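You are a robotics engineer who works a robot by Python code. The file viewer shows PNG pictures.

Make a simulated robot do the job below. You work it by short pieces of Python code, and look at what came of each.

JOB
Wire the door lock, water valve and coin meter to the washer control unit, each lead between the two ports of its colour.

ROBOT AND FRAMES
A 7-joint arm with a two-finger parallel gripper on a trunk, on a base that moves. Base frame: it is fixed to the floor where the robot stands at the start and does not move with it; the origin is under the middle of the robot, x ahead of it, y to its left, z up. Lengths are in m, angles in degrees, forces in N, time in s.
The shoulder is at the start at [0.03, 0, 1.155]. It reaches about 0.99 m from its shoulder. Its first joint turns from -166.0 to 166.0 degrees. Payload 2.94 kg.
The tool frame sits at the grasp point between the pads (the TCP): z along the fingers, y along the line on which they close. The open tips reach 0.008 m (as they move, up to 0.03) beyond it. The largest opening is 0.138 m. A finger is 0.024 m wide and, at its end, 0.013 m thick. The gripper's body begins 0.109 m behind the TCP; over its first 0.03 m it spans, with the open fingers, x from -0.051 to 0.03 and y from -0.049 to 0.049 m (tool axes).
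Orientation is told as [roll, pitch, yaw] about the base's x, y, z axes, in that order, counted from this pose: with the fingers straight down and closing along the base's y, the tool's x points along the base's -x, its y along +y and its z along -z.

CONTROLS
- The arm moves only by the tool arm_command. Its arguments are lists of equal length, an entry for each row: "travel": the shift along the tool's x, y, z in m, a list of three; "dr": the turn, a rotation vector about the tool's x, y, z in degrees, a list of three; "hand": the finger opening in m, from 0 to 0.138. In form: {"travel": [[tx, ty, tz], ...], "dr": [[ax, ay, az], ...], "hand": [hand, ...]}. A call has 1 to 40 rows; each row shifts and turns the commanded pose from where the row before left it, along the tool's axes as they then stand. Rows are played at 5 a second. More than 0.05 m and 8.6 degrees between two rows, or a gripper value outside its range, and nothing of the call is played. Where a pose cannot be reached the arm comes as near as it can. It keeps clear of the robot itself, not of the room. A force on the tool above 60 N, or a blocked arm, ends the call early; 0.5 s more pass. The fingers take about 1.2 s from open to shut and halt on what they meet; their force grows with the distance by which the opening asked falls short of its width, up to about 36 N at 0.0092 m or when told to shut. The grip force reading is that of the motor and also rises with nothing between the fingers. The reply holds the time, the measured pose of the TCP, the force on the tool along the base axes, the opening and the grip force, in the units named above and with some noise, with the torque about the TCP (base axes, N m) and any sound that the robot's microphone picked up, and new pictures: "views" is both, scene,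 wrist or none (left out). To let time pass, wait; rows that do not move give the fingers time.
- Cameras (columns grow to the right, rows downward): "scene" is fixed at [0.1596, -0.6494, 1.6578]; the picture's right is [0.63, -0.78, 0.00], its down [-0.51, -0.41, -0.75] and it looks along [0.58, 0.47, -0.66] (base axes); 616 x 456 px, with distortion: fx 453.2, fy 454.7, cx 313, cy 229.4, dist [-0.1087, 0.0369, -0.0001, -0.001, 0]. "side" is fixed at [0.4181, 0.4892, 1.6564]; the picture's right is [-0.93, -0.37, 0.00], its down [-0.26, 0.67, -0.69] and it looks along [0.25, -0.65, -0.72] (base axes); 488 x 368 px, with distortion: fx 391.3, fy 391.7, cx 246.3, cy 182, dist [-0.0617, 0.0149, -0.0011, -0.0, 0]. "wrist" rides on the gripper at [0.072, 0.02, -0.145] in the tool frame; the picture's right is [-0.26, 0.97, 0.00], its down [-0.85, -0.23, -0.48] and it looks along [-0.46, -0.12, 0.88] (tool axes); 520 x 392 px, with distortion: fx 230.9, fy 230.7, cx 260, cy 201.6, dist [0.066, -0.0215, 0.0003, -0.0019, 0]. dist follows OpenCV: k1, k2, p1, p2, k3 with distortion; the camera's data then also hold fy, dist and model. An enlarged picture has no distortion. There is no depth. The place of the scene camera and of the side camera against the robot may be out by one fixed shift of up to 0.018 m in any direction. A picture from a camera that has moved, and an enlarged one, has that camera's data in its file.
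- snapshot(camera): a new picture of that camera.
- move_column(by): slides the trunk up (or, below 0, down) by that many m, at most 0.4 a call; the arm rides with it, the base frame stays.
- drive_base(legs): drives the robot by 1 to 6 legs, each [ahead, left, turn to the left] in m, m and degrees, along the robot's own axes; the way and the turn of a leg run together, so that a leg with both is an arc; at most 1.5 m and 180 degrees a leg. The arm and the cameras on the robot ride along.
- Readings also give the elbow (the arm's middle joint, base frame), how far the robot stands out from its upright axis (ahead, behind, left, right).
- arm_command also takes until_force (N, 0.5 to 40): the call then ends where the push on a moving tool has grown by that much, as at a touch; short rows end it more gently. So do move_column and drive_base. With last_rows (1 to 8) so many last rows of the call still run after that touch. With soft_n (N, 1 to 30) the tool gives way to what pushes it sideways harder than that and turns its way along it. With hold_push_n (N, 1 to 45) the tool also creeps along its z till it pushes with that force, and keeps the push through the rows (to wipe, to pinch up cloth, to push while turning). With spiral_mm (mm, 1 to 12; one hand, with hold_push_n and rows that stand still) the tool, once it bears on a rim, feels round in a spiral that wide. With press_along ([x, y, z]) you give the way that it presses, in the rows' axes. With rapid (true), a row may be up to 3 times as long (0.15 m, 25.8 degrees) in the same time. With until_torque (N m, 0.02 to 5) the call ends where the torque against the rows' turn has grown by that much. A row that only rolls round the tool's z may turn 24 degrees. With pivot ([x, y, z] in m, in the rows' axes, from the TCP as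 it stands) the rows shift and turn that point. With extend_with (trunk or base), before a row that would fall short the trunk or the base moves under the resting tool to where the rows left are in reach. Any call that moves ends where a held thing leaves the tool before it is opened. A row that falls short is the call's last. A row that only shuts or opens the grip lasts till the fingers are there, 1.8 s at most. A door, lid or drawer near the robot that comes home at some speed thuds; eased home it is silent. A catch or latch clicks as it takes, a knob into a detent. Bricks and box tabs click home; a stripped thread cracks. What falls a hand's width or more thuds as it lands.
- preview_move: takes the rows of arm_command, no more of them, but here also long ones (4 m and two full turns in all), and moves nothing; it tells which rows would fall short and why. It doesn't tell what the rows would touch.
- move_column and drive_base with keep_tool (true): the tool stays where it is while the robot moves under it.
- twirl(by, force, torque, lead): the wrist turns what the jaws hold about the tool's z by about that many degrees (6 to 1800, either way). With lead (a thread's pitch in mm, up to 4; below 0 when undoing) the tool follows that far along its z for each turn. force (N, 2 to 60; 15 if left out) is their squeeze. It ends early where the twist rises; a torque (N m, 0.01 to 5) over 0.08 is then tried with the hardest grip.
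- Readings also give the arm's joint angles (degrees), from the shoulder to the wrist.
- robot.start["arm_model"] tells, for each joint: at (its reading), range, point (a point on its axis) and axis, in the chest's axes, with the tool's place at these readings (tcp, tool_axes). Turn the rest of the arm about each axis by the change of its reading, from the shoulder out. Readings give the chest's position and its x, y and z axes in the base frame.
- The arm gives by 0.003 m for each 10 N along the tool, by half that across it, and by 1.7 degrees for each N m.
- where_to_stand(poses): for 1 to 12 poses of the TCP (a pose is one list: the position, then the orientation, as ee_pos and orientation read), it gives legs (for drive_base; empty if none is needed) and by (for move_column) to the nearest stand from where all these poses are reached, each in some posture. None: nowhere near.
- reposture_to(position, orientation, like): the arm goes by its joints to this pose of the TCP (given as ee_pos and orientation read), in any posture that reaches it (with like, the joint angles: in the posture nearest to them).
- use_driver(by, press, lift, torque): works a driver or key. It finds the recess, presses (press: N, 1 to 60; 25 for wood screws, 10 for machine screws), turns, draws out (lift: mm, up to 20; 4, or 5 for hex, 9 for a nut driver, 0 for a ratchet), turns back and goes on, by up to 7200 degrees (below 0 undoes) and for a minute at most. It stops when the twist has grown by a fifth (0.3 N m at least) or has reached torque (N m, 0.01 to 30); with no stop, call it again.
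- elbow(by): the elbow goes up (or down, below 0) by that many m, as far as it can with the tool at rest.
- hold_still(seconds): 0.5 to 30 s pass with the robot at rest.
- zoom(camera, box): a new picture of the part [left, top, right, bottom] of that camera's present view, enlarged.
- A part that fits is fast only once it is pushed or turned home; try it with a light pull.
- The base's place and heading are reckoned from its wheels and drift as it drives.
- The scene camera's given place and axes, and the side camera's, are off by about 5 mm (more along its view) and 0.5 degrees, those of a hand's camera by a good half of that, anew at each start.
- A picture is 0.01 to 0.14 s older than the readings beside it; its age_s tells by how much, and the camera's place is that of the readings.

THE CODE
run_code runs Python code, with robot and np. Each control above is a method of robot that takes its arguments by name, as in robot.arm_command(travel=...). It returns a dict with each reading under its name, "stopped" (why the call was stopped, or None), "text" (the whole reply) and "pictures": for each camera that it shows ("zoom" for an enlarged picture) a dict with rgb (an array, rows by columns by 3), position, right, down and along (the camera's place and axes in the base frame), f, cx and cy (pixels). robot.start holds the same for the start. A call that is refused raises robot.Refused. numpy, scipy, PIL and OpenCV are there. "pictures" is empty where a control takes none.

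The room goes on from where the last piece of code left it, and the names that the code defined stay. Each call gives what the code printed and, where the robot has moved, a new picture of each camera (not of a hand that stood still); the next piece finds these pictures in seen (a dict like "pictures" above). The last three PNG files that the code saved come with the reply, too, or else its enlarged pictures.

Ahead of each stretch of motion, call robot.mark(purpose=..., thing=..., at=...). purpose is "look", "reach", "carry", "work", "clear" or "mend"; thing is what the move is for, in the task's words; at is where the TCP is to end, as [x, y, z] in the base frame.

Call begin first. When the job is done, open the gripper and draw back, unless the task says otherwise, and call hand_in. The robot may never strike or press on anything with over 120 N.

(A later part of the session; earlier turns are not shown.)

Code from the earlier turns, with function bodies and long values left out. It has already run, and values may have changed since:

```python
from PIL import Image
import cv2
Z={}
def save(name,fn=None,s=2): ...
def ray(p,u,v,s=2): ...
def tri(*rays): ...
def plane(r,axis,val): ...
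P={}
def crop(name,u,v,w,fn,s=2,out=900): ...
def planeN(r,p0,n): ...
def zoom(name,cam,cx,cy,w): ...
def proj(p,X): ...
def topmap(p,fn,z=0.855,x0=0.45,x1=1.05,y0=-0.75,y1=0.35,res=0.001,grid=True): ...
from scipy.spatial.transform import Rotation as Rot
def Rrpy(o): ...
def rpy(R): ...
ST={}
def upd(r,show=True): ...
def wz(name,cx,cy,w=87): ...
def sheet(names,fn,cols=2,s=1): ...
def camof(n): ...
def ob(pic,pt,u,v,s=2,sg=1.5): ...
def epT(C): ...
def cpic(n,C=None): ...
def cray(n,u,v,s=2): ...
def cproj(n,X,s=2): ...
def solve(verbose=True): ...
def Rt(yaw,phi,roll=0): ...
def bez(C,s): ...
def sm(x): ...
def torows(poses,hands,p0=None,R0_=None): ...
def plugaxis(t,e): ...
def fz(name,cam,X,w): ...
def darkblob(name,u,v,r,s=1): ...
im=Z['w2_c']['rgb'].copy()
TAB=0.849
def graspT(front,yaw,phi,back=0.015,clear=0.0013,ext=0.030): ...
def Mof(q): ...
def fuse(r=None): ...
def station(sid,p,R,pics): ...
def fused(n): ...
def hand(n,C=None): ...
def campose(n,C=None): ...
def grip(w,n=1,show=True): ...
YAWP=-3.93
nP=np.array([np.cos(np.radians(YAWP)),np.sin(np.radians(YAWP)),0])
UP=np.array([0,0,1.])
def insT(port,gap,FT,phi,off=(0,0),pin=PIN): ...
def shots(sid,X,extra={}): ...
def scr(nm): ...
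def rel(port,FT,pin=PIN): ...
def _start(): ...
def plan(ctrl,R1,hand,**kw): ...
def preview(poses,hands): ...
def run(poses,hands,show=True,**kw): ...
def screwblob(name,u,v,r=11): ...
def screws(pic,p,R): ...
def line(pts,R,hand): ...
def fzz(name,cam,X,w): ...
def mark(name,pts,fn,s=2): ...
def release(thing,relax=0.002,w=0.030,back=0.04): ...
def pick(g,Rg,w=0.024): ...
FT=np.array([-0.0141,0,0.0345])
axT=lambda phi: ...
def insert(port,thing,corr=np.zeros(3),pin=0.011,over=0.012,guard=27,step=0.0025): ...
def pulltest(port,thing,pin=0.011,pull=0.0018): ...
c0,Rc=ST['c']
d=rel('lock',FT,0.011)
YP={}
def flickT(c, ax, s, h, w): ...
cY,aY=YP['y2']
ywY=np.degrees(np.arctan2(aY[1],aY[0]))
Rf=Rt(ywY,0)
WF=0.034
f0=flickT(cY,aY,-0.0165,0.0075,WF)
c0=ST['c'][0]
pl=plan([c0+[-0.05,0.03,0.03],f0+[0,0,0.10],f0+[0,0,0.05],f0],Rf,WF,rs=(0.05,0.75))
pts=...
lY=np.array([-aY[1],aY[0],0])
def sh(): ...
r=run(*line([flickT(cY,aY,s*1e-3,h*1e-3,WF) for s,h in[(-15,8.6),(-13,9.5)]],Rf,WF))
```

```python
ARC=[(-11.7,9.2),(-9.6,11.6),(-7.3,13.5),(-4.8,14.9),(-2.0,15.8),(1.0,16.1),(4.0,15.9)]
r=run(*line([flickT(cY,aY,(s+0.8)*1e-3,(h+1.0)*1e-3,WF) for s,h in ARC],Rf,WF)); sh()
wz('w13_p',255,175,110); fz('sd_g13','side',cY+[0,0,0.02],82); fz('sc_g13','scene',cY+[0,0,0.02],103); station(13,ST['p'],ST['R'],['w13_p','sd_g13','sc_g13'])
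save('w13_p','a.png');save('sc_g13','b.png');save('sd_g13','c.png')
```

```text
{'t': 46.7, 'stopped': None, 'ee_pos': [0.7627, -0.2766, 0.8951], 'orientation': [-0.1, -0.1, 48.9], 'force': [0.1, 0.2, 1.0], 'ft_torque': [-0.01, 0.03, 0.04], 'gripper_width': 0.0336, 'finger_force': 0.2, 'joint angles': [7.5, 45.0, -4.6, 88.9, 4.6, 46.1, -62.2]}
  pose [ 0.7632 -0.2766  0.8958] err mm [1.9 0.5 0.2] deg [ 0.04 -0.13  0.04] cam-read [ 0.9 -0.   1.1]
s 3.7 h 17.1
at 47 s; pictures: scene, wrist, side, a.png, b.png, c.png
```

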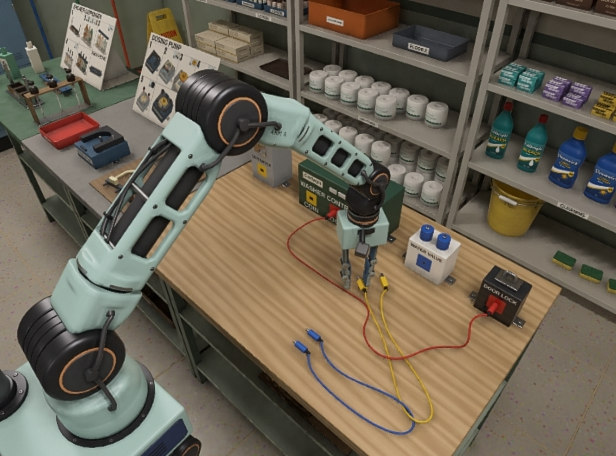

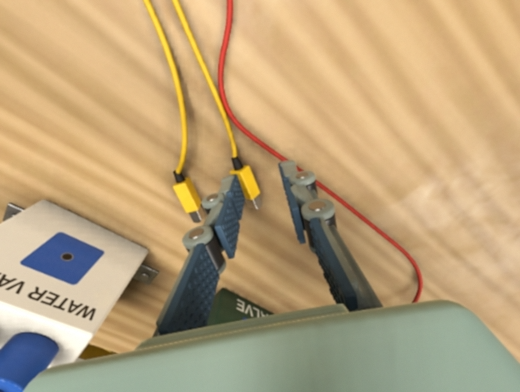

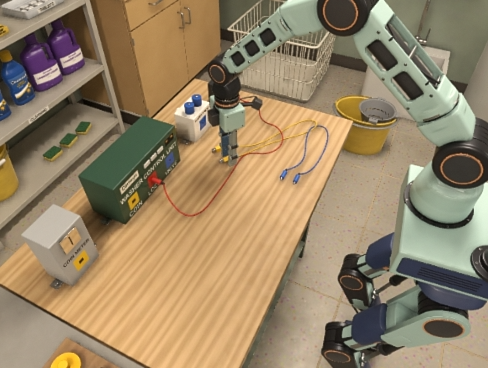

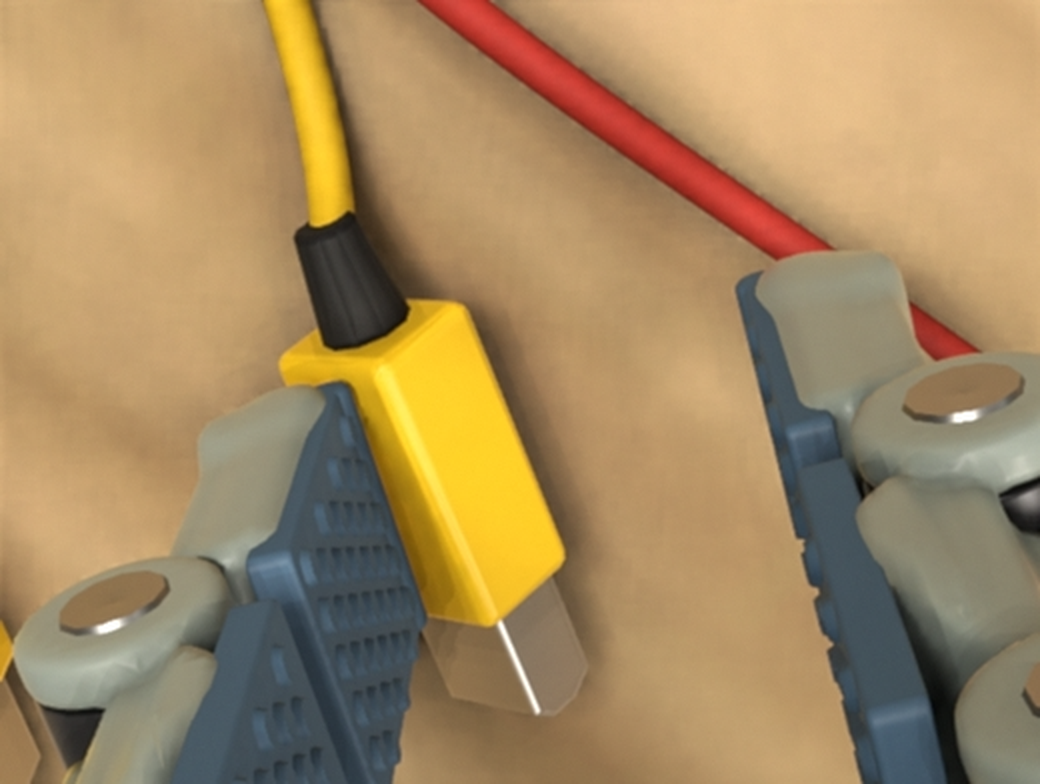

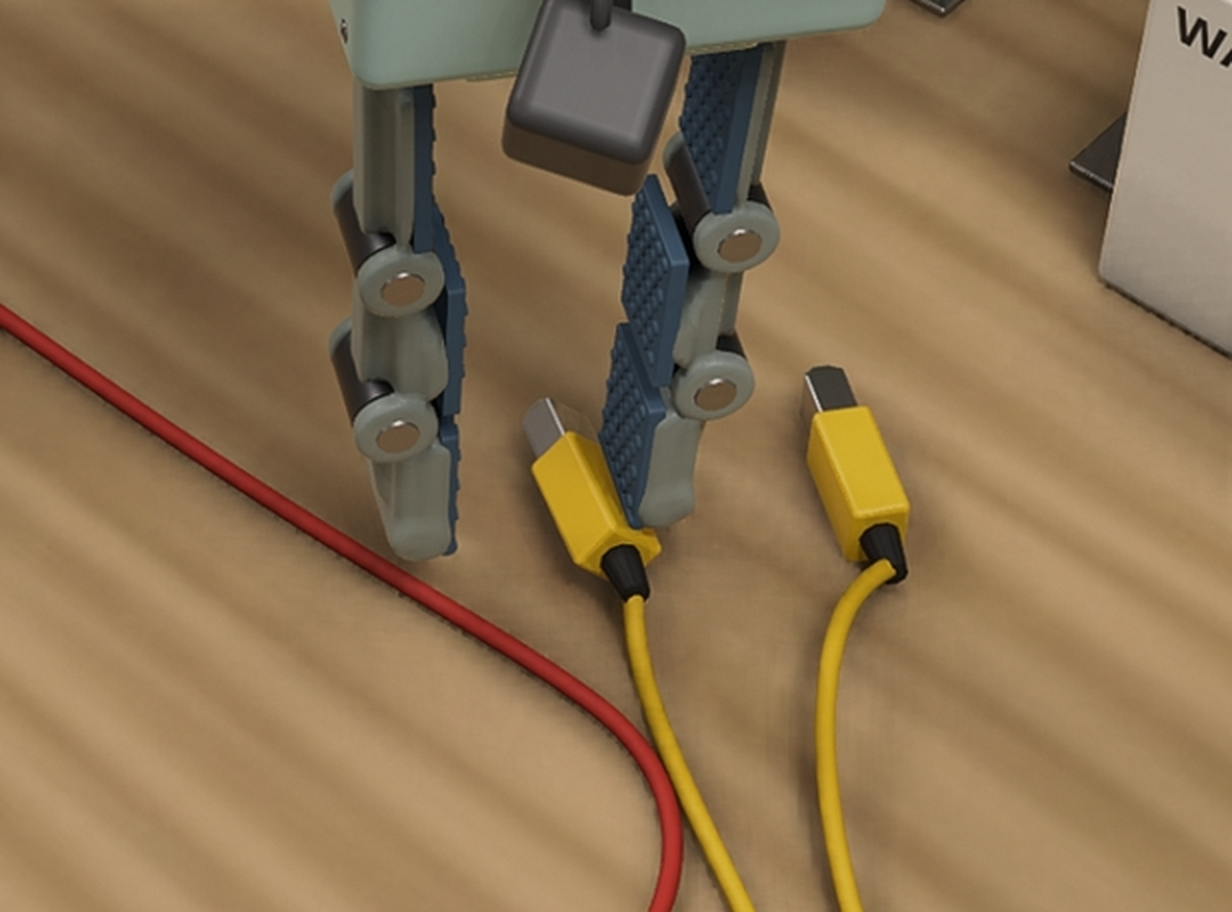

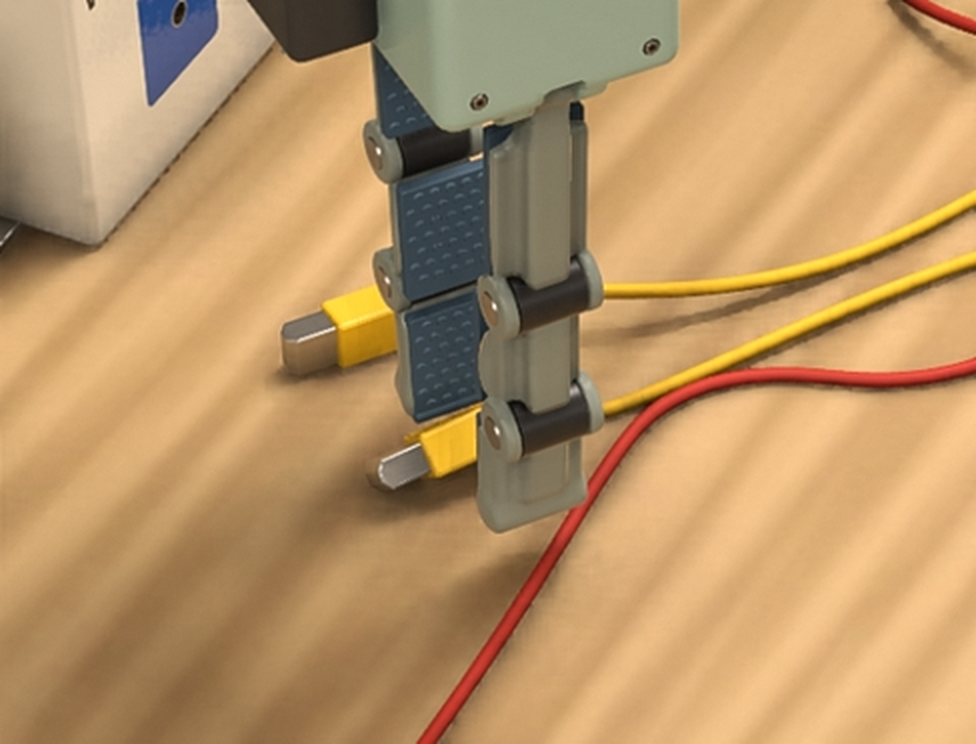

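```python
piv=cY+lY*0.00575
def shx(X): return np.array([(X-cY)@aY,(X-piv)@lY,X[2]-TAB])*1e3
for nm,(w,s) in dict(apex_r=((381,364),(612,532)),fartop_r=((465,305),(582,568)),nearbot_r=((280,362),(660,547)),apex_f=((495,623),(570,433)),fartop_f=((565,562),(532,466)),end=((323,228),(634,595))).items():
    X,e=tri(cray('w13_p',*w),cray('sc_g13',*s)); print(nm,shx(X).round(1),np.round(e[0]*1e3,2))
for nm,(d,s) in dict(apex_f=((420,433),(570,433)),fartop_f=((434,478),(532,466))).items():
    X,e=tri(cray('sd_g13',*d),cray('sc_g13',*s)); print(nm,shx(X).round(1),np.round(e[0]*1e3,2))
for nm,(w,s) in dict(padrear=((348,384),(640,528))).items():
    X,e=tri(cray('w13_p',*w),cray('sc_g13',*s)); print(nm,shx(X).round(1),np.round(e[0]*1e3,2))
X,e=tri(cray('sd_g13',416,421),cray('w13_p',425,622)); print('padfront',shx(X).round(1))
wz('t',255,175,110); print(np.abs(Z['t']['rgb'].astype(int)-Z['w13_p']['rgb']).mean())
```

```text
apex_r [-10.5   7.1  15.1] 0.29
fartop_r [-11.   13.5   6.5] 0.59
nearbot_r [-11.   -2.7   9.5] 0.19
apex_f [16.6  9.  14.5] 0.22
fartop_f [16.  16.   6.8] 0.04
end [-21.5   4.9   8.9] 0.45
apex_f [14.2  9.3 17.6] 0.45
fartop_f [14.4 16.5  8.8] 0.11
padrear [-9.1  2.3 13.7] 0.91
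padfront [13.2  3.8 17.4]
2.7640567765567767
at 47 s; pictures: 156_zoom.png
```

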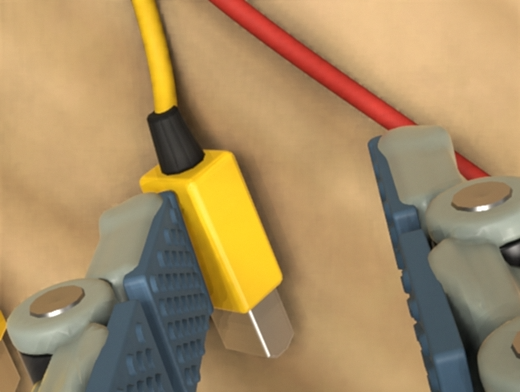

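```python
ARC2=[(6.2,16.3),(8.8,15.7),(11.5,14.6),(14.0,13.1),(16.0,11.6)]
robot.mark(purpose='work',thing='yellow lead, first plug: roll it onto its wide face',at=flickT(cY,aY,0.016,0.0116,WF).tolist())
r=run(*line([flickT(cY,aY,(s+0.8)*1e-3,(h-0.2)*1e-3,WF) for s,h in ARC2],Rf,WF)); sh()
wz('w14_p',250,175,110); fz('sd_g14','side',cY+[0,0,0.02],82); fz('sc_g14','scene',cY+[0,0,0.02],103); station(14,ST['p'],ST['R'],['w14_p','sd_g14','sc_g14'])
save('w14_p','a.png');save('sc_g14','b.png');save('sd_g14','c.png')
```

```text
{'t': 48.2, 'stopped': None, 'ee_pos': [0.7537, -0.2698, 0.8916], 'orientation': [-0.3, -0.2, 48.9], 'force': [1.2, -1.0, 2.6], 'ft_torque': [-0.1, -0.07, -0.01], 'gripper_width': 0.0341, 'finger_force': 0.7, 'joint angles': [6.7, 44.0, -4.6, 91.9, 4.5, 44.0, -61.5]}
  pose [ 0.7535 -0.2701  0.892 ] err mm [ 1.2 -0.9  1.9] deg [-0.03 -0.43 -0.  ] cam-read [-0.3 -0.5  0.6]
s 15.1 h 13.4
at 48 s; pictures: scene, wrist, side, a.png, b.png, c.png
```

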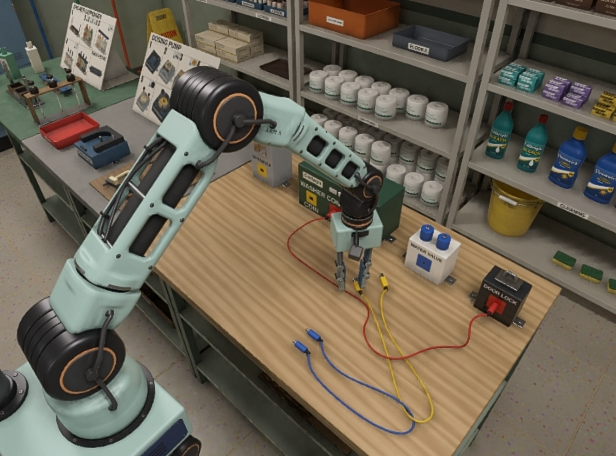

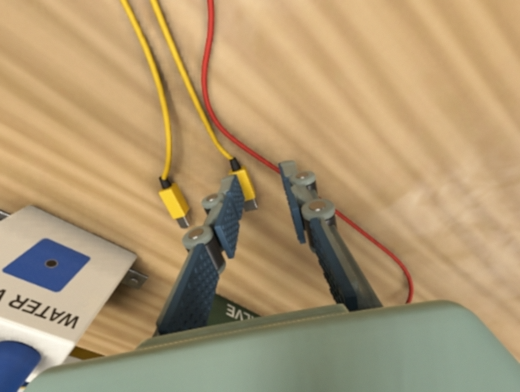

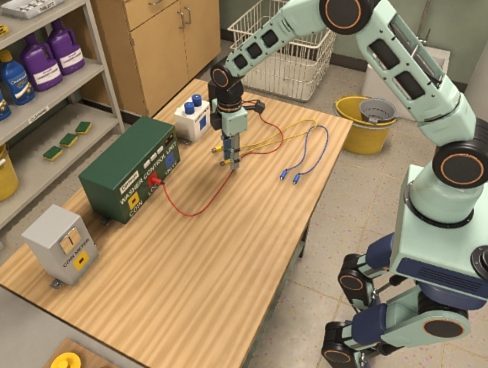

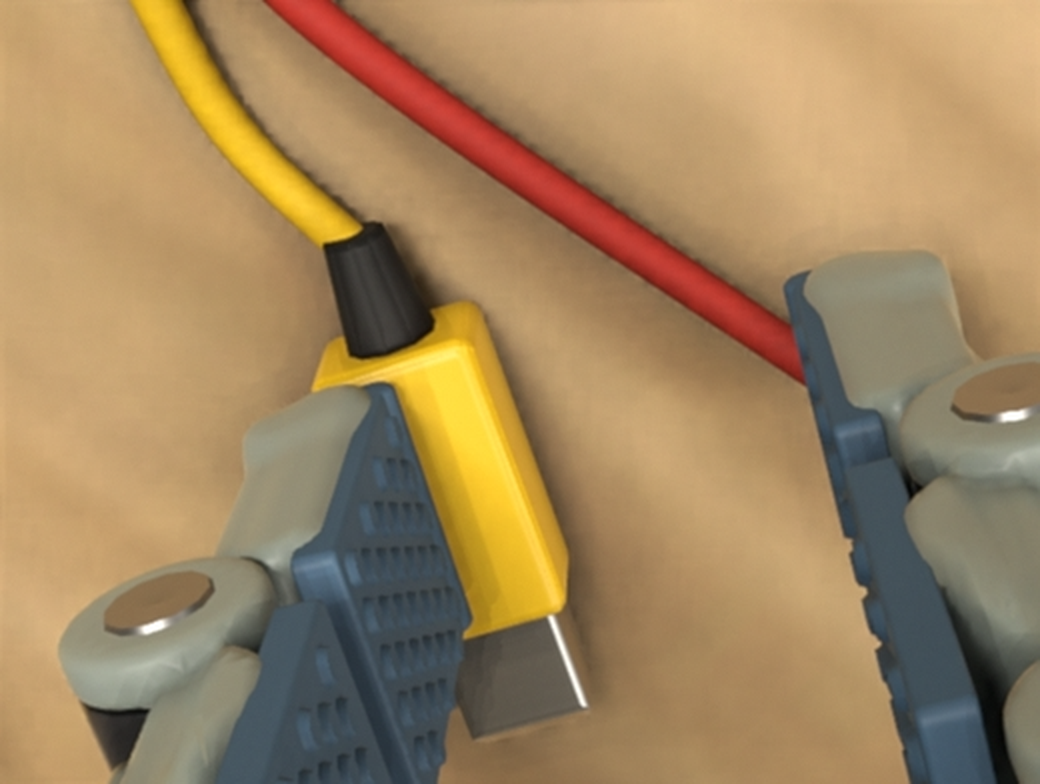

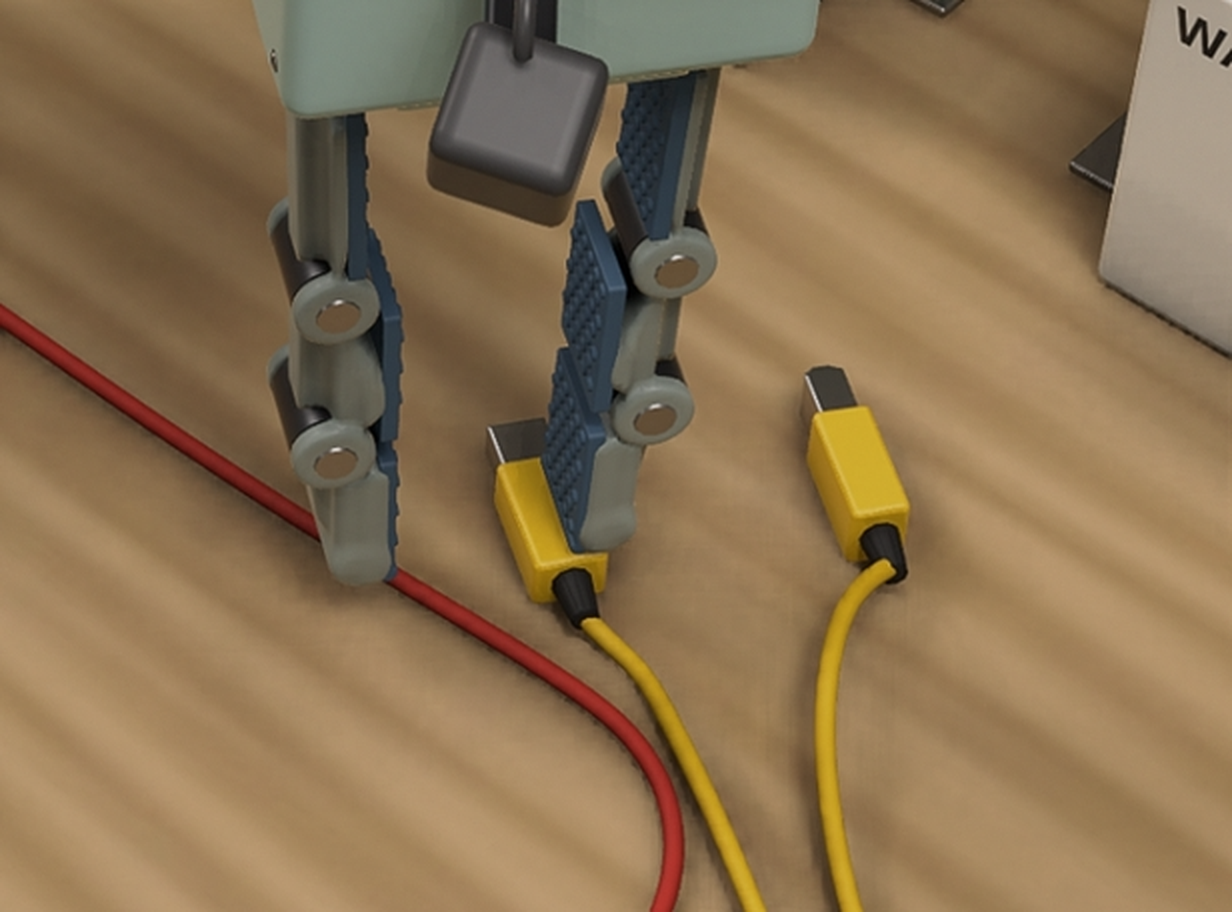

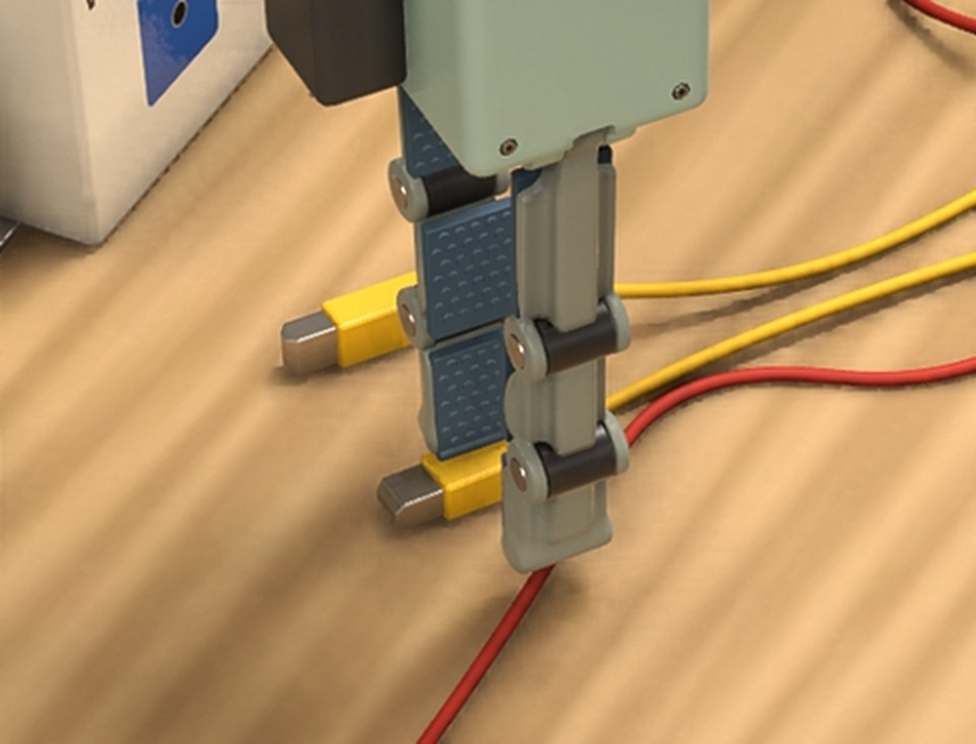

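```python
X,e=tri(cray('sd_g14',443,488),cray('sc_g14',497,466)); print('tfl',shx(X).round(1),e[0]*1e3); zt=X[2]
pts={k:plane(cray(n,*uv),2,TAB+0.0112) for k,(n,uv) in dict(trl=('sc_g14',(531,570)),trr=('sc_g14',(605,556)),tfl=('sc_g14',(497,466)),tfl2=('sd_g14',(443,488)),tfr2=('sd_g14',(422,460)),w_trl=('w14_p',(467,345)),w_tfl=('w14_p',(562,608)),w_trr=('w14_p',(314,388))).items()}
for k,X in pts.items(): print(k,shx(X).round(1))
X,e=tri(cray('sd_g14',438,459),cray('w14_p',470,625)); print('padfront',shx(X).round(1))
```

```text
tfl [14.6 23.3 10.5] 0.7014209629166496
trl [-13.8  24.   11.2]
trr [-12.9   9.1  11.2]
tfl [13.4 24.1 11.2]
tfl2 [15.  23.1 11.2]
tfr2 [15.3 11.5 11.2]
w_trl [-12.6  21.9  11.2]
w_tfl [14.  22.9 11.2]
w_trr [-12.3   8.   11.2]
padfront [12.5 14.8 13.2]
at 48 s; pictures: none, as the robot has not moved
```

```python
cY2=piv+lY*0.016+aY*0.0005; cY2[2]=TAB+0.006; yw2=ywY+1.0; a2=np.array([np.cos(np.radians(yw2)),np.sin(np.radians(yw2)),0])
frontY=cY2+a2*0.014
g,Rg=graspT(frontY,yw2,15,back=0.0152,clear=0.0035); g=g-lY*0.001; pre=g-Rg[:,2]*0.014
c0=ST['c'][0]
robot.mark(purpose='reach',thing='yellow lead, first plug',at=g.tolist())
r=run(*plan([c0+[0,0,0.012],pre+[0,0,0.004],pre],Rg,0.026,vmax=0.009,wmax=4.5,rs=(0.15,1)))
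wz('w15_p',262,180,100); fz('sd_g15','side',cY2+[0,0,0.02],82); fz('sc_g15','scene',cY2+[0,0,0.02],103); station(15,ST['p'],ST['R'],['w15_p','sd_g15','sc_g15'])
l2=np.array([-a2[1],a2[0],0])
box=[cY2+a2*i*0.014+l2*j*0.0075+UP*0.0055 for i in(-1,1) for j in(-1,1)]
mark('w15_p',box,'a.png');mark('sc_g15',box,'b.png');mark('sd_g15',box,'c.png')
```

```text
{'t': 49.9, 'stopped': None, 'ee_pos': [0.7596, -0.2908, 0.8988], 'orientation': [0.1, -15.3, 50.2], 'force': [0.5, -0.2, 0.1], 'ft_torque': [0.03, 0.02, 0.03], 'gripper_width': 0.0261, 'finger_force': 0.0, 'joint angles': [23.3, 42.3, 6.0, 96.4, 17.1, 37.2, -81.9]}
  pose [ 0.7595 -0.2906  0.8983] err mm [0.8 0.2 0.1] deg [ 0.3  -0.11  0.3 ] cam-read [-0.2  0.4 -0.9]
at 50 s; pictures: scene, wrist, side, a.png, b.png, c.png
```

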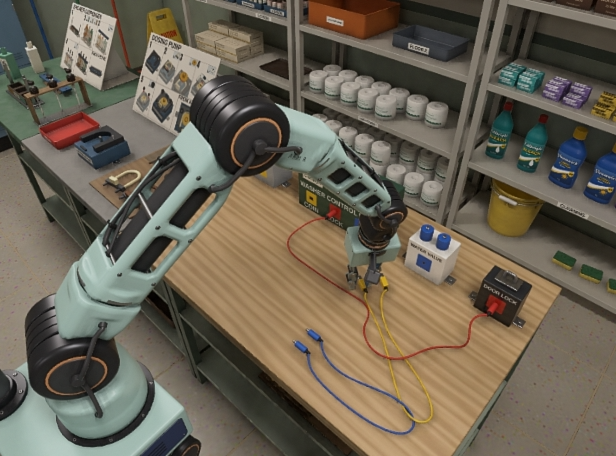

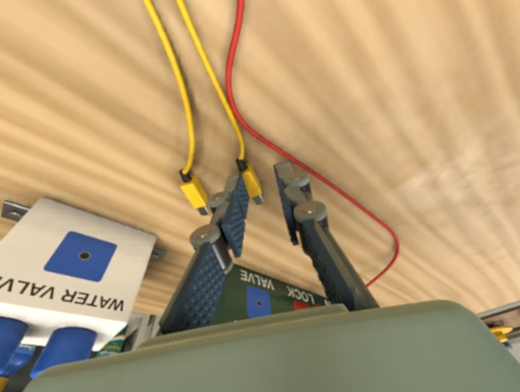

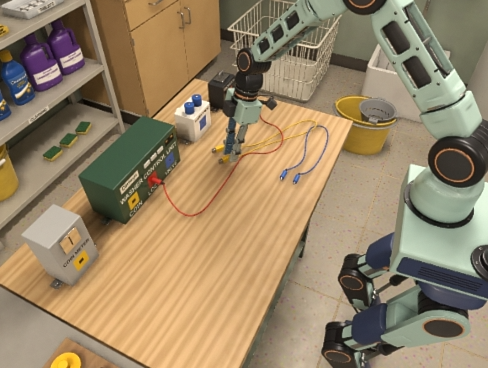

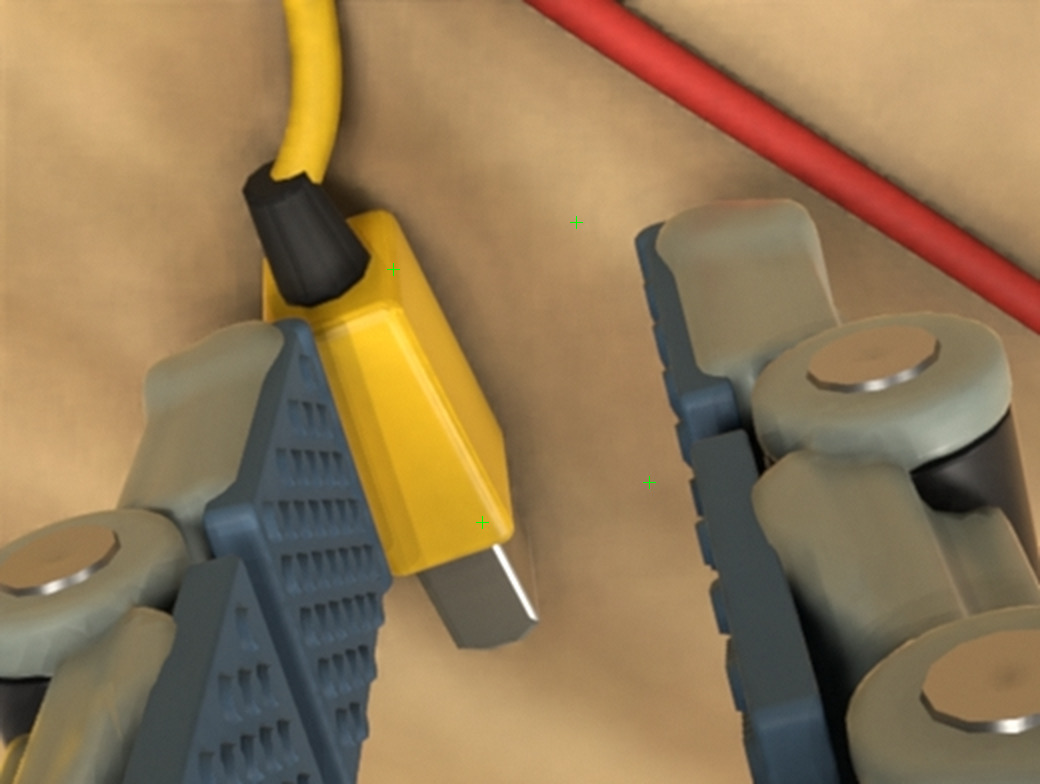

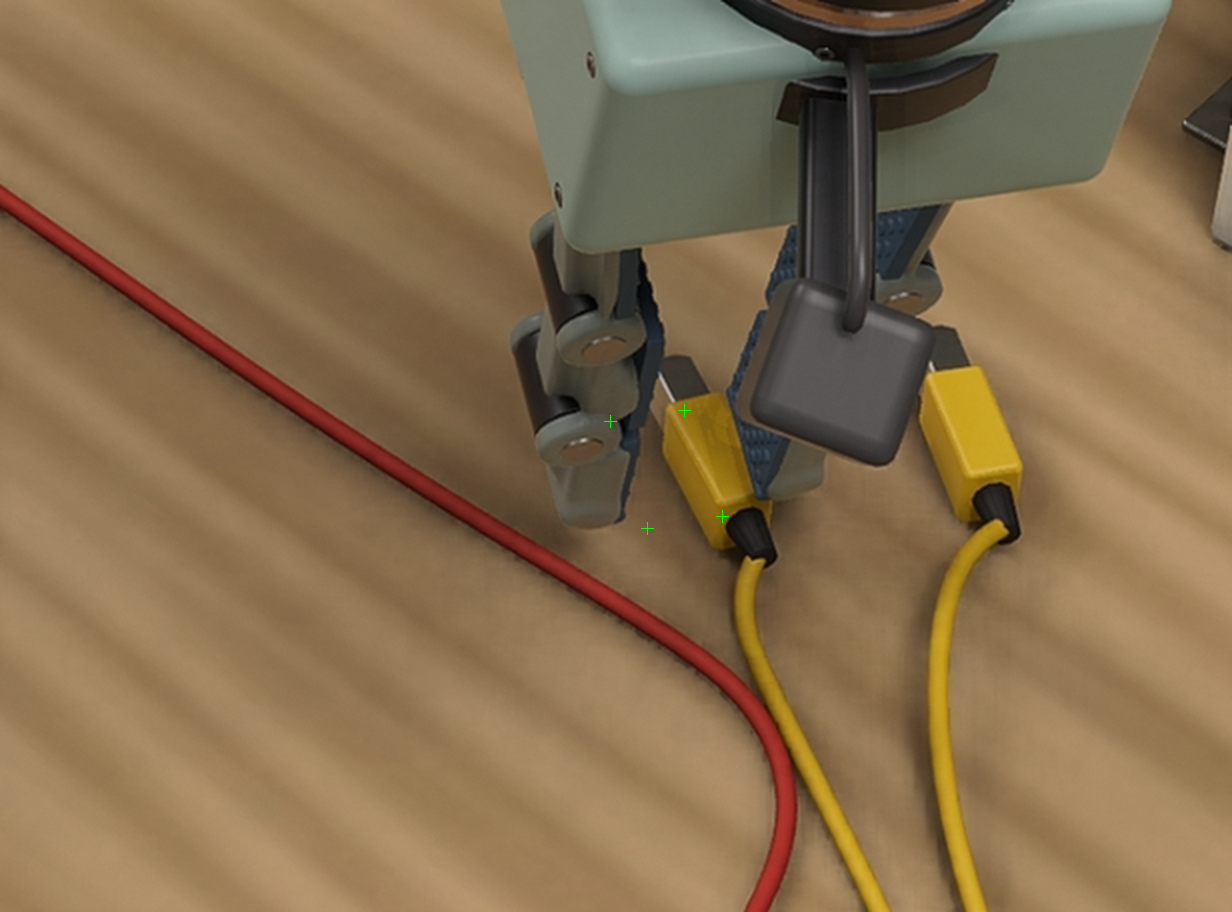

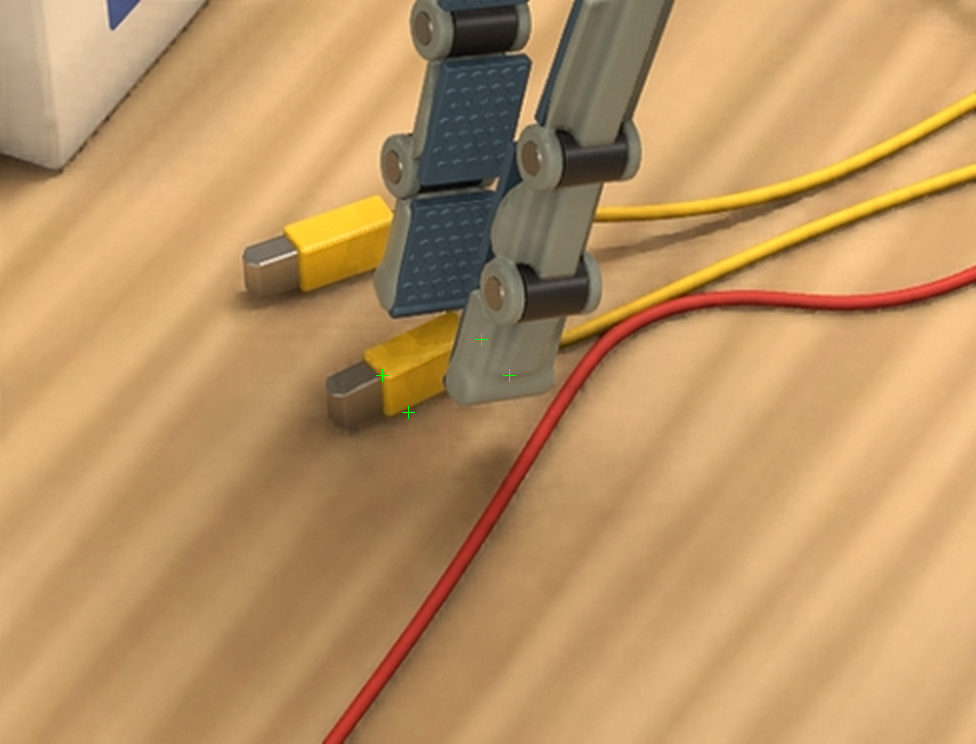

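```python
pts={k:plane(cray(n,*uv),2,TAB+0.0139) for k,(n,uv) in dict(s_trl=('sc_g15',(717,506)),s_tfl=('sc_g15',(669,403)),s_tfr=('sc_g15',(722,394)),d_tfl=('sd_g15',(383,378)),d_tfr=('sd_g15',(365,354)),w_trl=('w15_p',(400,303)),w_tfl=('w15_p',(512,535)),w_tfr=('w15_p',(395,573))).items()}
for k,X in pts.items(): print(k,shx(X).round(1))
Wc=ST['p']-ST['R'][:,2]*0.24
fz('sd_w','side',Wc,130); fz('sc_w','scene',Wc,170)
save('sd_w','a.png');save('sc_w','b.png')
for n in('sd_w','sc_w'):
    o,M=campose(n); print(n,'px per mm',2*Z[n]['f']/((Wc-o)@M[:,2])/1e3,cproj(n,ST['p']-ST['R'][:,2]*0.272))
def Rside(side,phi,tilt):
    # plug along nP, hand rolled a quarter turn (side=+1: hand lies to the left), then raised by tilt about the tool's x
    R=Rot.from_rotvec(nP*np.radians(-90*side)).as_matrix()@Rt(YAWP,phi)
    for sg in(1,-1):
        Q=R@Rot.from_rotvec([sg*np.radians(tilt),0,0]).as_matrix()
        if Q[2,2]<=0: return Q
print(Rside(1,45,3.5).round(3),Rside(-1,45,3.5).round(3))
```

```text
s_trl [-12.6   9.3  13.9]
s_tfl [14.9 11.8 13.9]
s_tfr [15.4  0.9 13.9]
d_tfl [15.7 12.1 13.9]
d_tfr [16.   2.1 13.9]
w_trl [-11.7   8.3  13.9]
w_tfl [14.8 11.3 13.9]
w_tfr [16.1  0.4 13.9]
sd_w px per mm 2.926615598487667 [477.94203867 259.35782888]
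sc_w px per mm 3.9890897534147736 [680.41313773 352.63231143]
[[-0.754 -0.04   0.656]
 [-0.657  0.046 -0.753]
 [ 0.    -0.998 -0.061]] [[-0.657  0.046  0.753]
 [ 0.754  0.04   0.656]
 [ 0.     0.998 -0.061]]
at 50 s; pictures: a.png, b.png
```

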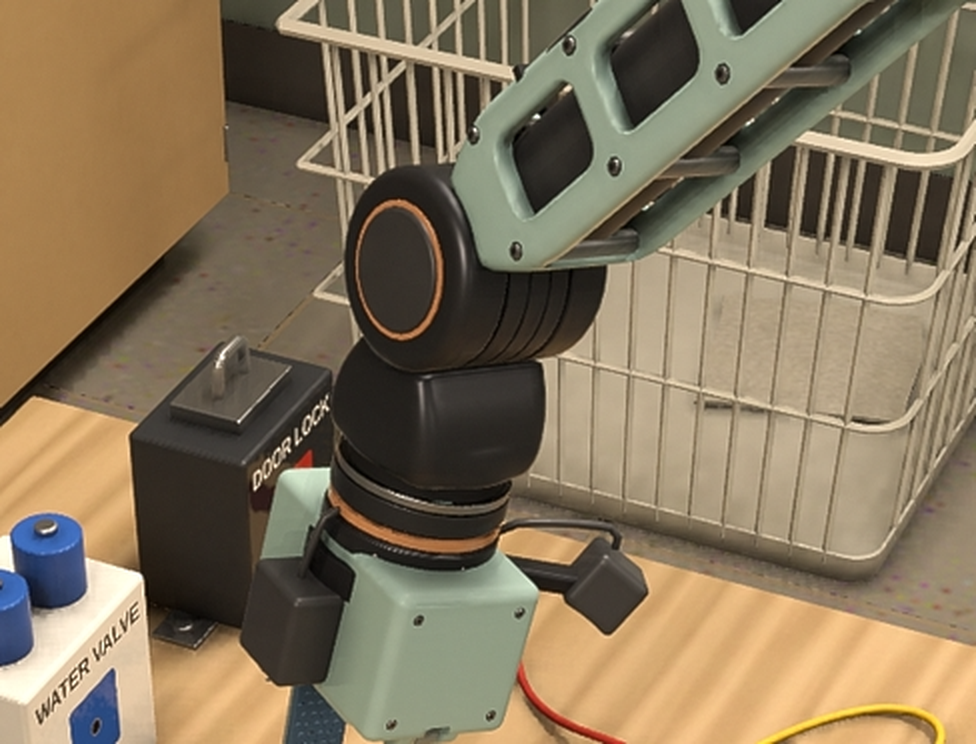

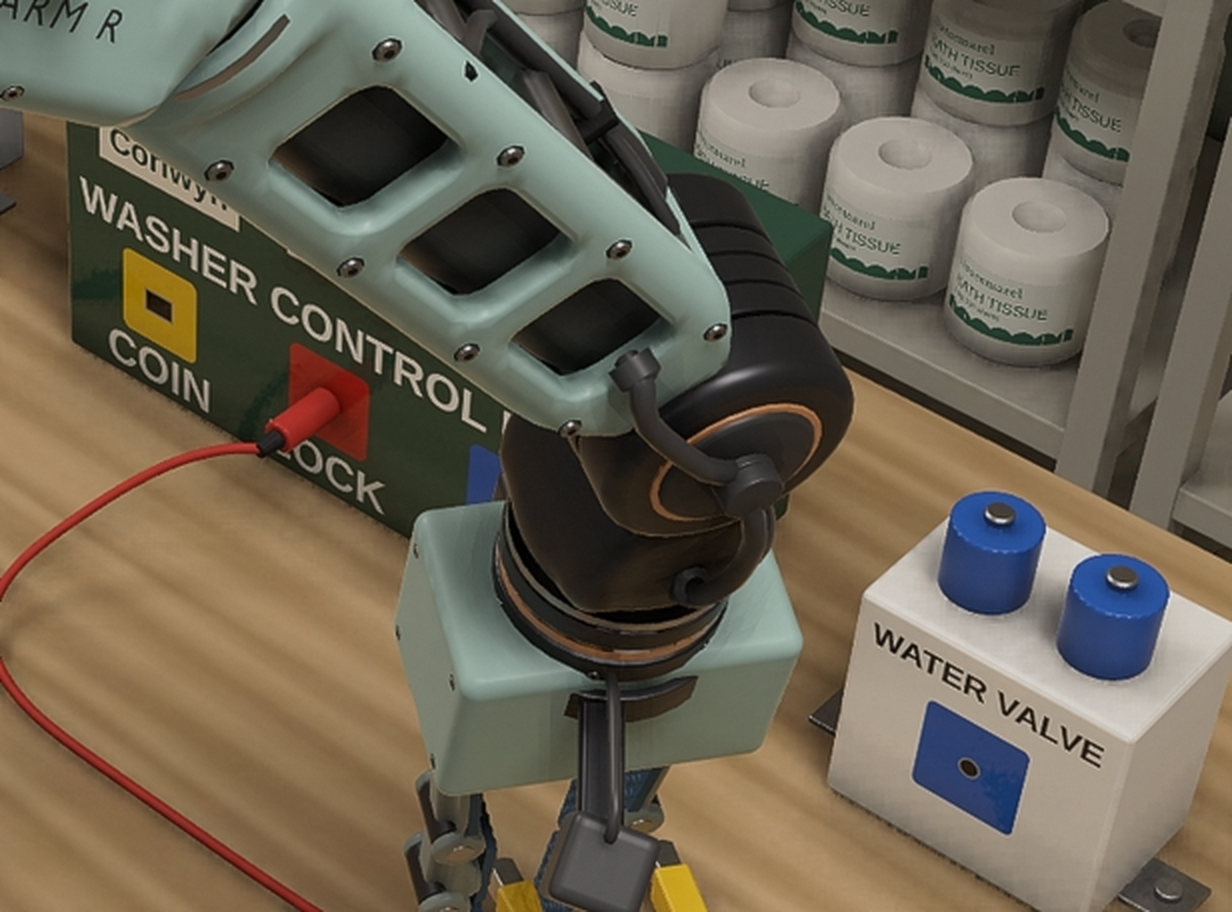

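```python
def fullpic(cam):
    s=robot.snapshot(camera=cam)['pictures'][cam]; return cpic('sc_cu' if cam=='scene' else 'sd_cu')|{k:s[k] for k in('f','fy','cx','cy','dist','rgb')}
def planR(ctrl,Rf,ang,hand,vmax=0.04,wmax=7.5,p0=None,ease=2.0):
    p0=ST['c'][0] if p0 is None else p0; C=[p0]+list(ctrl)
    ss=np.linspace(0,1,301); pts=np.array([bez(C,s) for s in ss]); L=np.r_[0,np.cumsum(np.linalg.norm(np.diff(pts,axis=0),axis=1))]; fr=L/L[-1]
    Rs=Rot.from_matrix([Rf(f) for f in fr]); da=np.degrees((Rs[:-1].inv()*Rs[1:]).magnitude())
    cost=np.r_[0,np.cumsum(np.maximum(np.diff(L)/vmax,da/wmax)+1e-9)]
    N=int(np.ceil(cost[-1]+ease)); k=np.arange(N)+0.5; v=np.minimum(1,np.minimum(k,N-k)/ease); u=np.cumsum(v)/v.sum()*cost[-1]
    return [(bez(C,np.interp(c,cost,ss)),Rf(np.interp(c,cost,fr))) for c in u],[hand]*N
def ramp(f,a,b): w=np.clip((f-a)/(b-a),0,1); return 0.5*w+0.5*sm(w)
def rollR(yaw0,phi,side,tilt):
    Rend=Rside(side,phi,tilt); Rz=Rside(side,phi,0); tv=Rot.from_matrix(Rz.T@Rend).as_rotvec()
    def f(s):
        y=yaw0+(YAWP-yaw0)*ramp(s,0.08,0.7); w=ramp(s,0.15,0.9); a=np.array([np.cos(np.radians(y)),np.sin(np.radians(y)),0])
        return Rot.from_rotvec(a*np.radians(-90*side*w)).as_matrix()@Rt(y,phi)@Rot.from_rotvec(tv*w).as_matrix()
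    return f
yw3=ywY+5.7; a3=np.array([np.cos(np.radians(yw3)),np.sin(np.radians(yw3)),0])
frontY=piv+lY*0.0063+aY*0.0157; frontY[2]=TAB+0.0072
g,Rg=graspT(frontY,yw3,45,back=0.0120,clear=0.002); FTy=Rg.T@(frontY-g); print(g,FTy)
NOSE=0.0125
def sideT(port,gap,FT,R,phi=45): 
    tip=FT+axT(phi)*NOSE; return P[port]-nP*gap-R@tip
Rs_=Rside(1,45,3.5); q=sideT('cuY',0.015,FTy,Rs_); qh=q+UP*0.03; print(q)
pl=planR([g+[0,0,0.11],[0.80,-0.12,1.0],qh+[-0.04,0,0.04],qh],rollR(yw3,45,1,3.5),None,0.0,p0=g)
print(len(pl[0]))
seq=[(g,Rg)]+pl[0]+[(q,Rs_),(q+nP*0.04,Rs_)]
print(robot.preview_move(**torows(seq,[0.02]*len(seq),*ST['c']))['text'])
BODY=[np.array([x,y,z]) for x in(-.03,.03) for y in(-.049,.049) for z in(-.109,-.175)]
def lowest(p,R): return min((p+R@b)[2] for b in BODY)-TAB
print('body clearance',lowest(q,Rs_),[round(lowest(*x),3) for x in pl[0]])
def foot(im,p,R,x1=1.05,y1=0.35):
    def px(X): return (int((y1-X[1])*1e3),int((x1-X[0])*1e3))
    for poly in ([(-.03,-.109),(.03,-.109),(.03,-.175),(-.03,-.175)],[(-.012,.03),(.012,.03),(.017,-.109),(-.017,-.109)],[(.055,-.13),(.095,-.13),(.095,-.175),(.055,-.175)],[(-.04,-.175),(.04,-.175),(.045,-.315),(-.045,-.315)]):
        cv2.polylines(im,[np.array([px(p+R@np.array([x,0,z])) for x,z in poly])],True,(0,255,0),1)
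im=topmap(fullpic('side'),'a.png',z=0.851); foot(im,q,Rs_); R2=Rside(-1,45,3.5); foot(im,sideT('coin',0.015,FTy,R2),R2); Image.fromarray(im).save('a.png')
```

```text
[ 0.76411475 -0.30252381  0.88069848] [-6.16223664e-03  2.68112692e-17  4.08083261e-02]
[0.85906346 0.01248251 0.89659424]
Traceback (most recent call last):
  File "code51", line 24, in <module>
    pl=planR([g+[0,0,0.11],[0.80,-0.12,1.0],qh+[-0.04,0,0.04],qh],rollR(yw3,45,1,3.5),None,0.0,p0=g)
                                                                  ~~~~~^^^^^^^^^^^^^^
  File "code51", line 12, in rollR
    Rend=Rside(side,phi,tilt); Rz=Rside(side,phi,0); tv=Rot.from_matrix(Rz.T@Rend).as_rotvec()
                                                                        ^^^^
AttributeError: 'NoneType' object has no attribute 'T'
at 50 s; pictures: none, as the robot has not moved
```

```python
def Rside(side,phi,tilt):
    R=Rot.from_rotvec(nP*np.radians(-90*side)).as_matrix()@Rt(YAWP,phi)
    c=[R@Rot.from_rotvec([sg*np.radians(tilt),0,0]).as_matrix() for sg in(1,-1)]
    return min(c,key=lambda Q:Q[2,2])
pl=planR([g+[0,0,0.11],[0.80,-0.12,1.0],qh+[-0.04,0,0.04],qh],rollR(yw3,45,1,3.5),None,0.0,p0=g)
print(len(pl[0]))
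seq=[(g,Rg)]+pl[0]+[(q,Rs_),(q+nP*0.04,Rs_)]
print(robot.preview_move(**torows(seq,[0.02]*len(seq),*ST['c']))['text'])
BODY=[np.array([x,y,z]) for x in(-.03,.03) for y in(-.049,.049) for z in(-.109,-.175)]
def lowest(p,R): return min((p+R@b)[2] for b in BODY)-TAB
print('body clearance',lowest(q,Rs_),[round(float(lowest(*x)),3) for x in pl[0]])
def foot(im,p,R,x1=1.05,y1=0.35):
    def px(X): return (int((y1-X[1])*1e3),int((x1-X[0])*1e3))
    for poly in ([(-.03,-.109),(.03,-.109),(.03,-.175),(-.03,-.175)],[(-.012,.03),(.012,.03),(.017,-.109),(-.017,-.109)],[(.055,-.13),(.095,-.13),(.095,-.175),(.055,-.175)],[(-.04,-.175),(.04,-.175),(.045,-.315),(-.045,-.315)]):
        cv2.polylines(im,[np.array([px(p+R@np.array([x,0,z])) for x,z in poly])],True,(0,255,0),1)
im=topmap(fullpic('side'),'a.png',z=0.851); foot(im,q,Rs_); R2=Rside(-1,45,3.5); foot(im,sideT('coin',0.015,FTy,R2),R2); Image.fromarray(im).save('a.png')
```

```text
19
every row is in reach
body clearance 0.005339926844943443 [0.097, 0.125, 0.148, 0.155, 0.158, 0.157, 0.155, 0.151, 0.146, 0.14, 0.133, 0.125, 0.116, 0.106, 0.094, 0.079, 0.059, 0.042, 0.035]
at 50 s; pictures: scene, wrist, side, a.png
```

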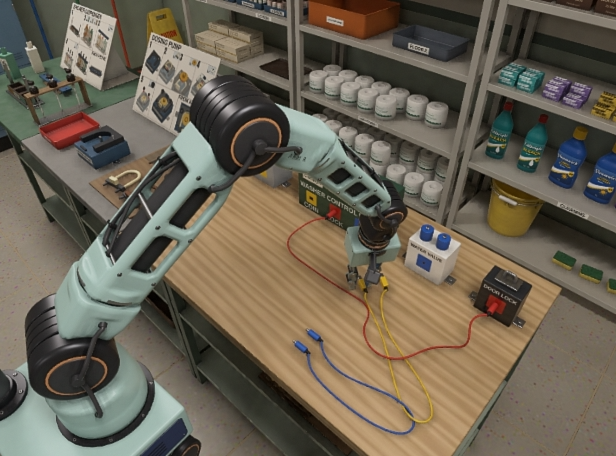

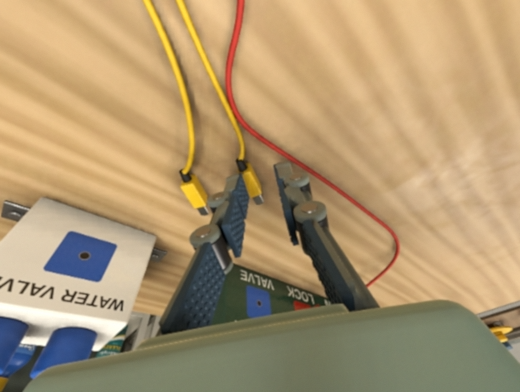

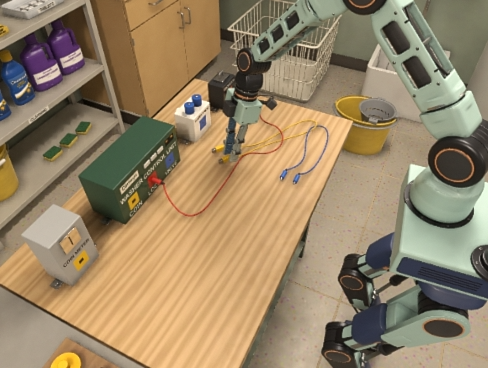

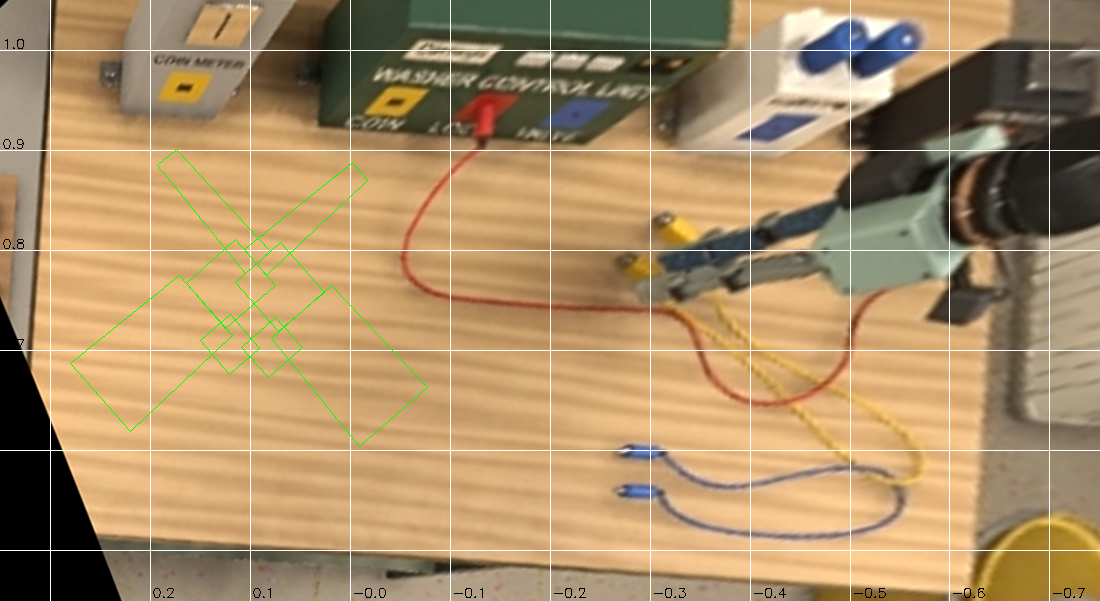

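```python
def tipplan(tips,Rs,hand): return [(np.array(t)-R[:,2]*0.030,R) for t,R in zip(tips,Rs)],[hand]*len(tips)
c0,Rc=ST['c']; t0_=c0+Rc[:,2]*0.030; tg=g+Rg[:,2]*0.030; e0,e1=rpy(Rc),rpy(Rg)
ws=[0.1,0.33,0.57,0.8,0.95,1,1,1]; hs=[0.0155,0.0165,0.017,0.0155,0.011,0.0055,0.0015,0]; xs=[0.2,0.6,0.9,1,1,1,1,1]
tips=[]; 
for x,h in zip(xs,hs): t=t0_+(tg-t0_)*x; t[2]=tg[2]+h; tips.append(t)
Rs=[Rrpy(e0+(e1-e0)*w) for w in ws]
print([round((t[2]-TAB-0.012*np.sin(np.radians(-rpy(R)[1])))*1e3,1) for t,R in zip(tips,Rs)])
robot.mark(purpose='reach',thing='yellow lead, first plug',at=g.tolist())
r=run(*tipplan(tips,Rs,0.026))
wz('w16_p',262,180,100); fz('sd_g16','side',frontY+[0,0,0.02],82); fz('sc_g16','scene',frontY+[0,0,0.02],103); station(16,ST['p'],ST['R'],['w16_p','sd_g16','sc_g16'])
l3=np.array([-a3[1],a3[0],0])
box=[frontY-a3*i*0.0275+l3*j*0.0054+UP*0.0067 for i in(0,1) for j in(-1,1)]+[ST['p']+ST['R']@np.array([x,y,0.0298]) for x in(-.012,.012) for y in(-0.013,0.013)]
mark('w16_p',box,'a.png');mark('sd_g16',box,'c.png')
```

```text
[np.float64(22.3), np.float64(21.9), np.float64(21.1), np.float64(18.4), np.float64(13.2), np.float64(7.5), np.float64(3.5), np.float64(2.0)]
{'t': 51.8, 'stopped': None, 'ee_pos': [0.7664, -0.3025, 0.8795], 'orientation': [0.1, -45.1, 54.9], 'force': [0.5, 0.5, 0.1], 'ft_torque': [-0.01, -0.02, -0.02], 'gripper_width': 0.0261, 'finger_force': 0.1, 'joint angles': [55.5, 57.3, 31.1, 95.7, 33.0, 37.3, -119.0]}
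  pose [ 0.7662 -0.3034  0.8799] err mm [ 2.1 -0.9 -0.8] deg [ 0.11 -0.02  0.32] cam-read [-0.3 -1.5  0.7]
at 52 s; pictures: scene, wrist, side, a.png, c.png
```

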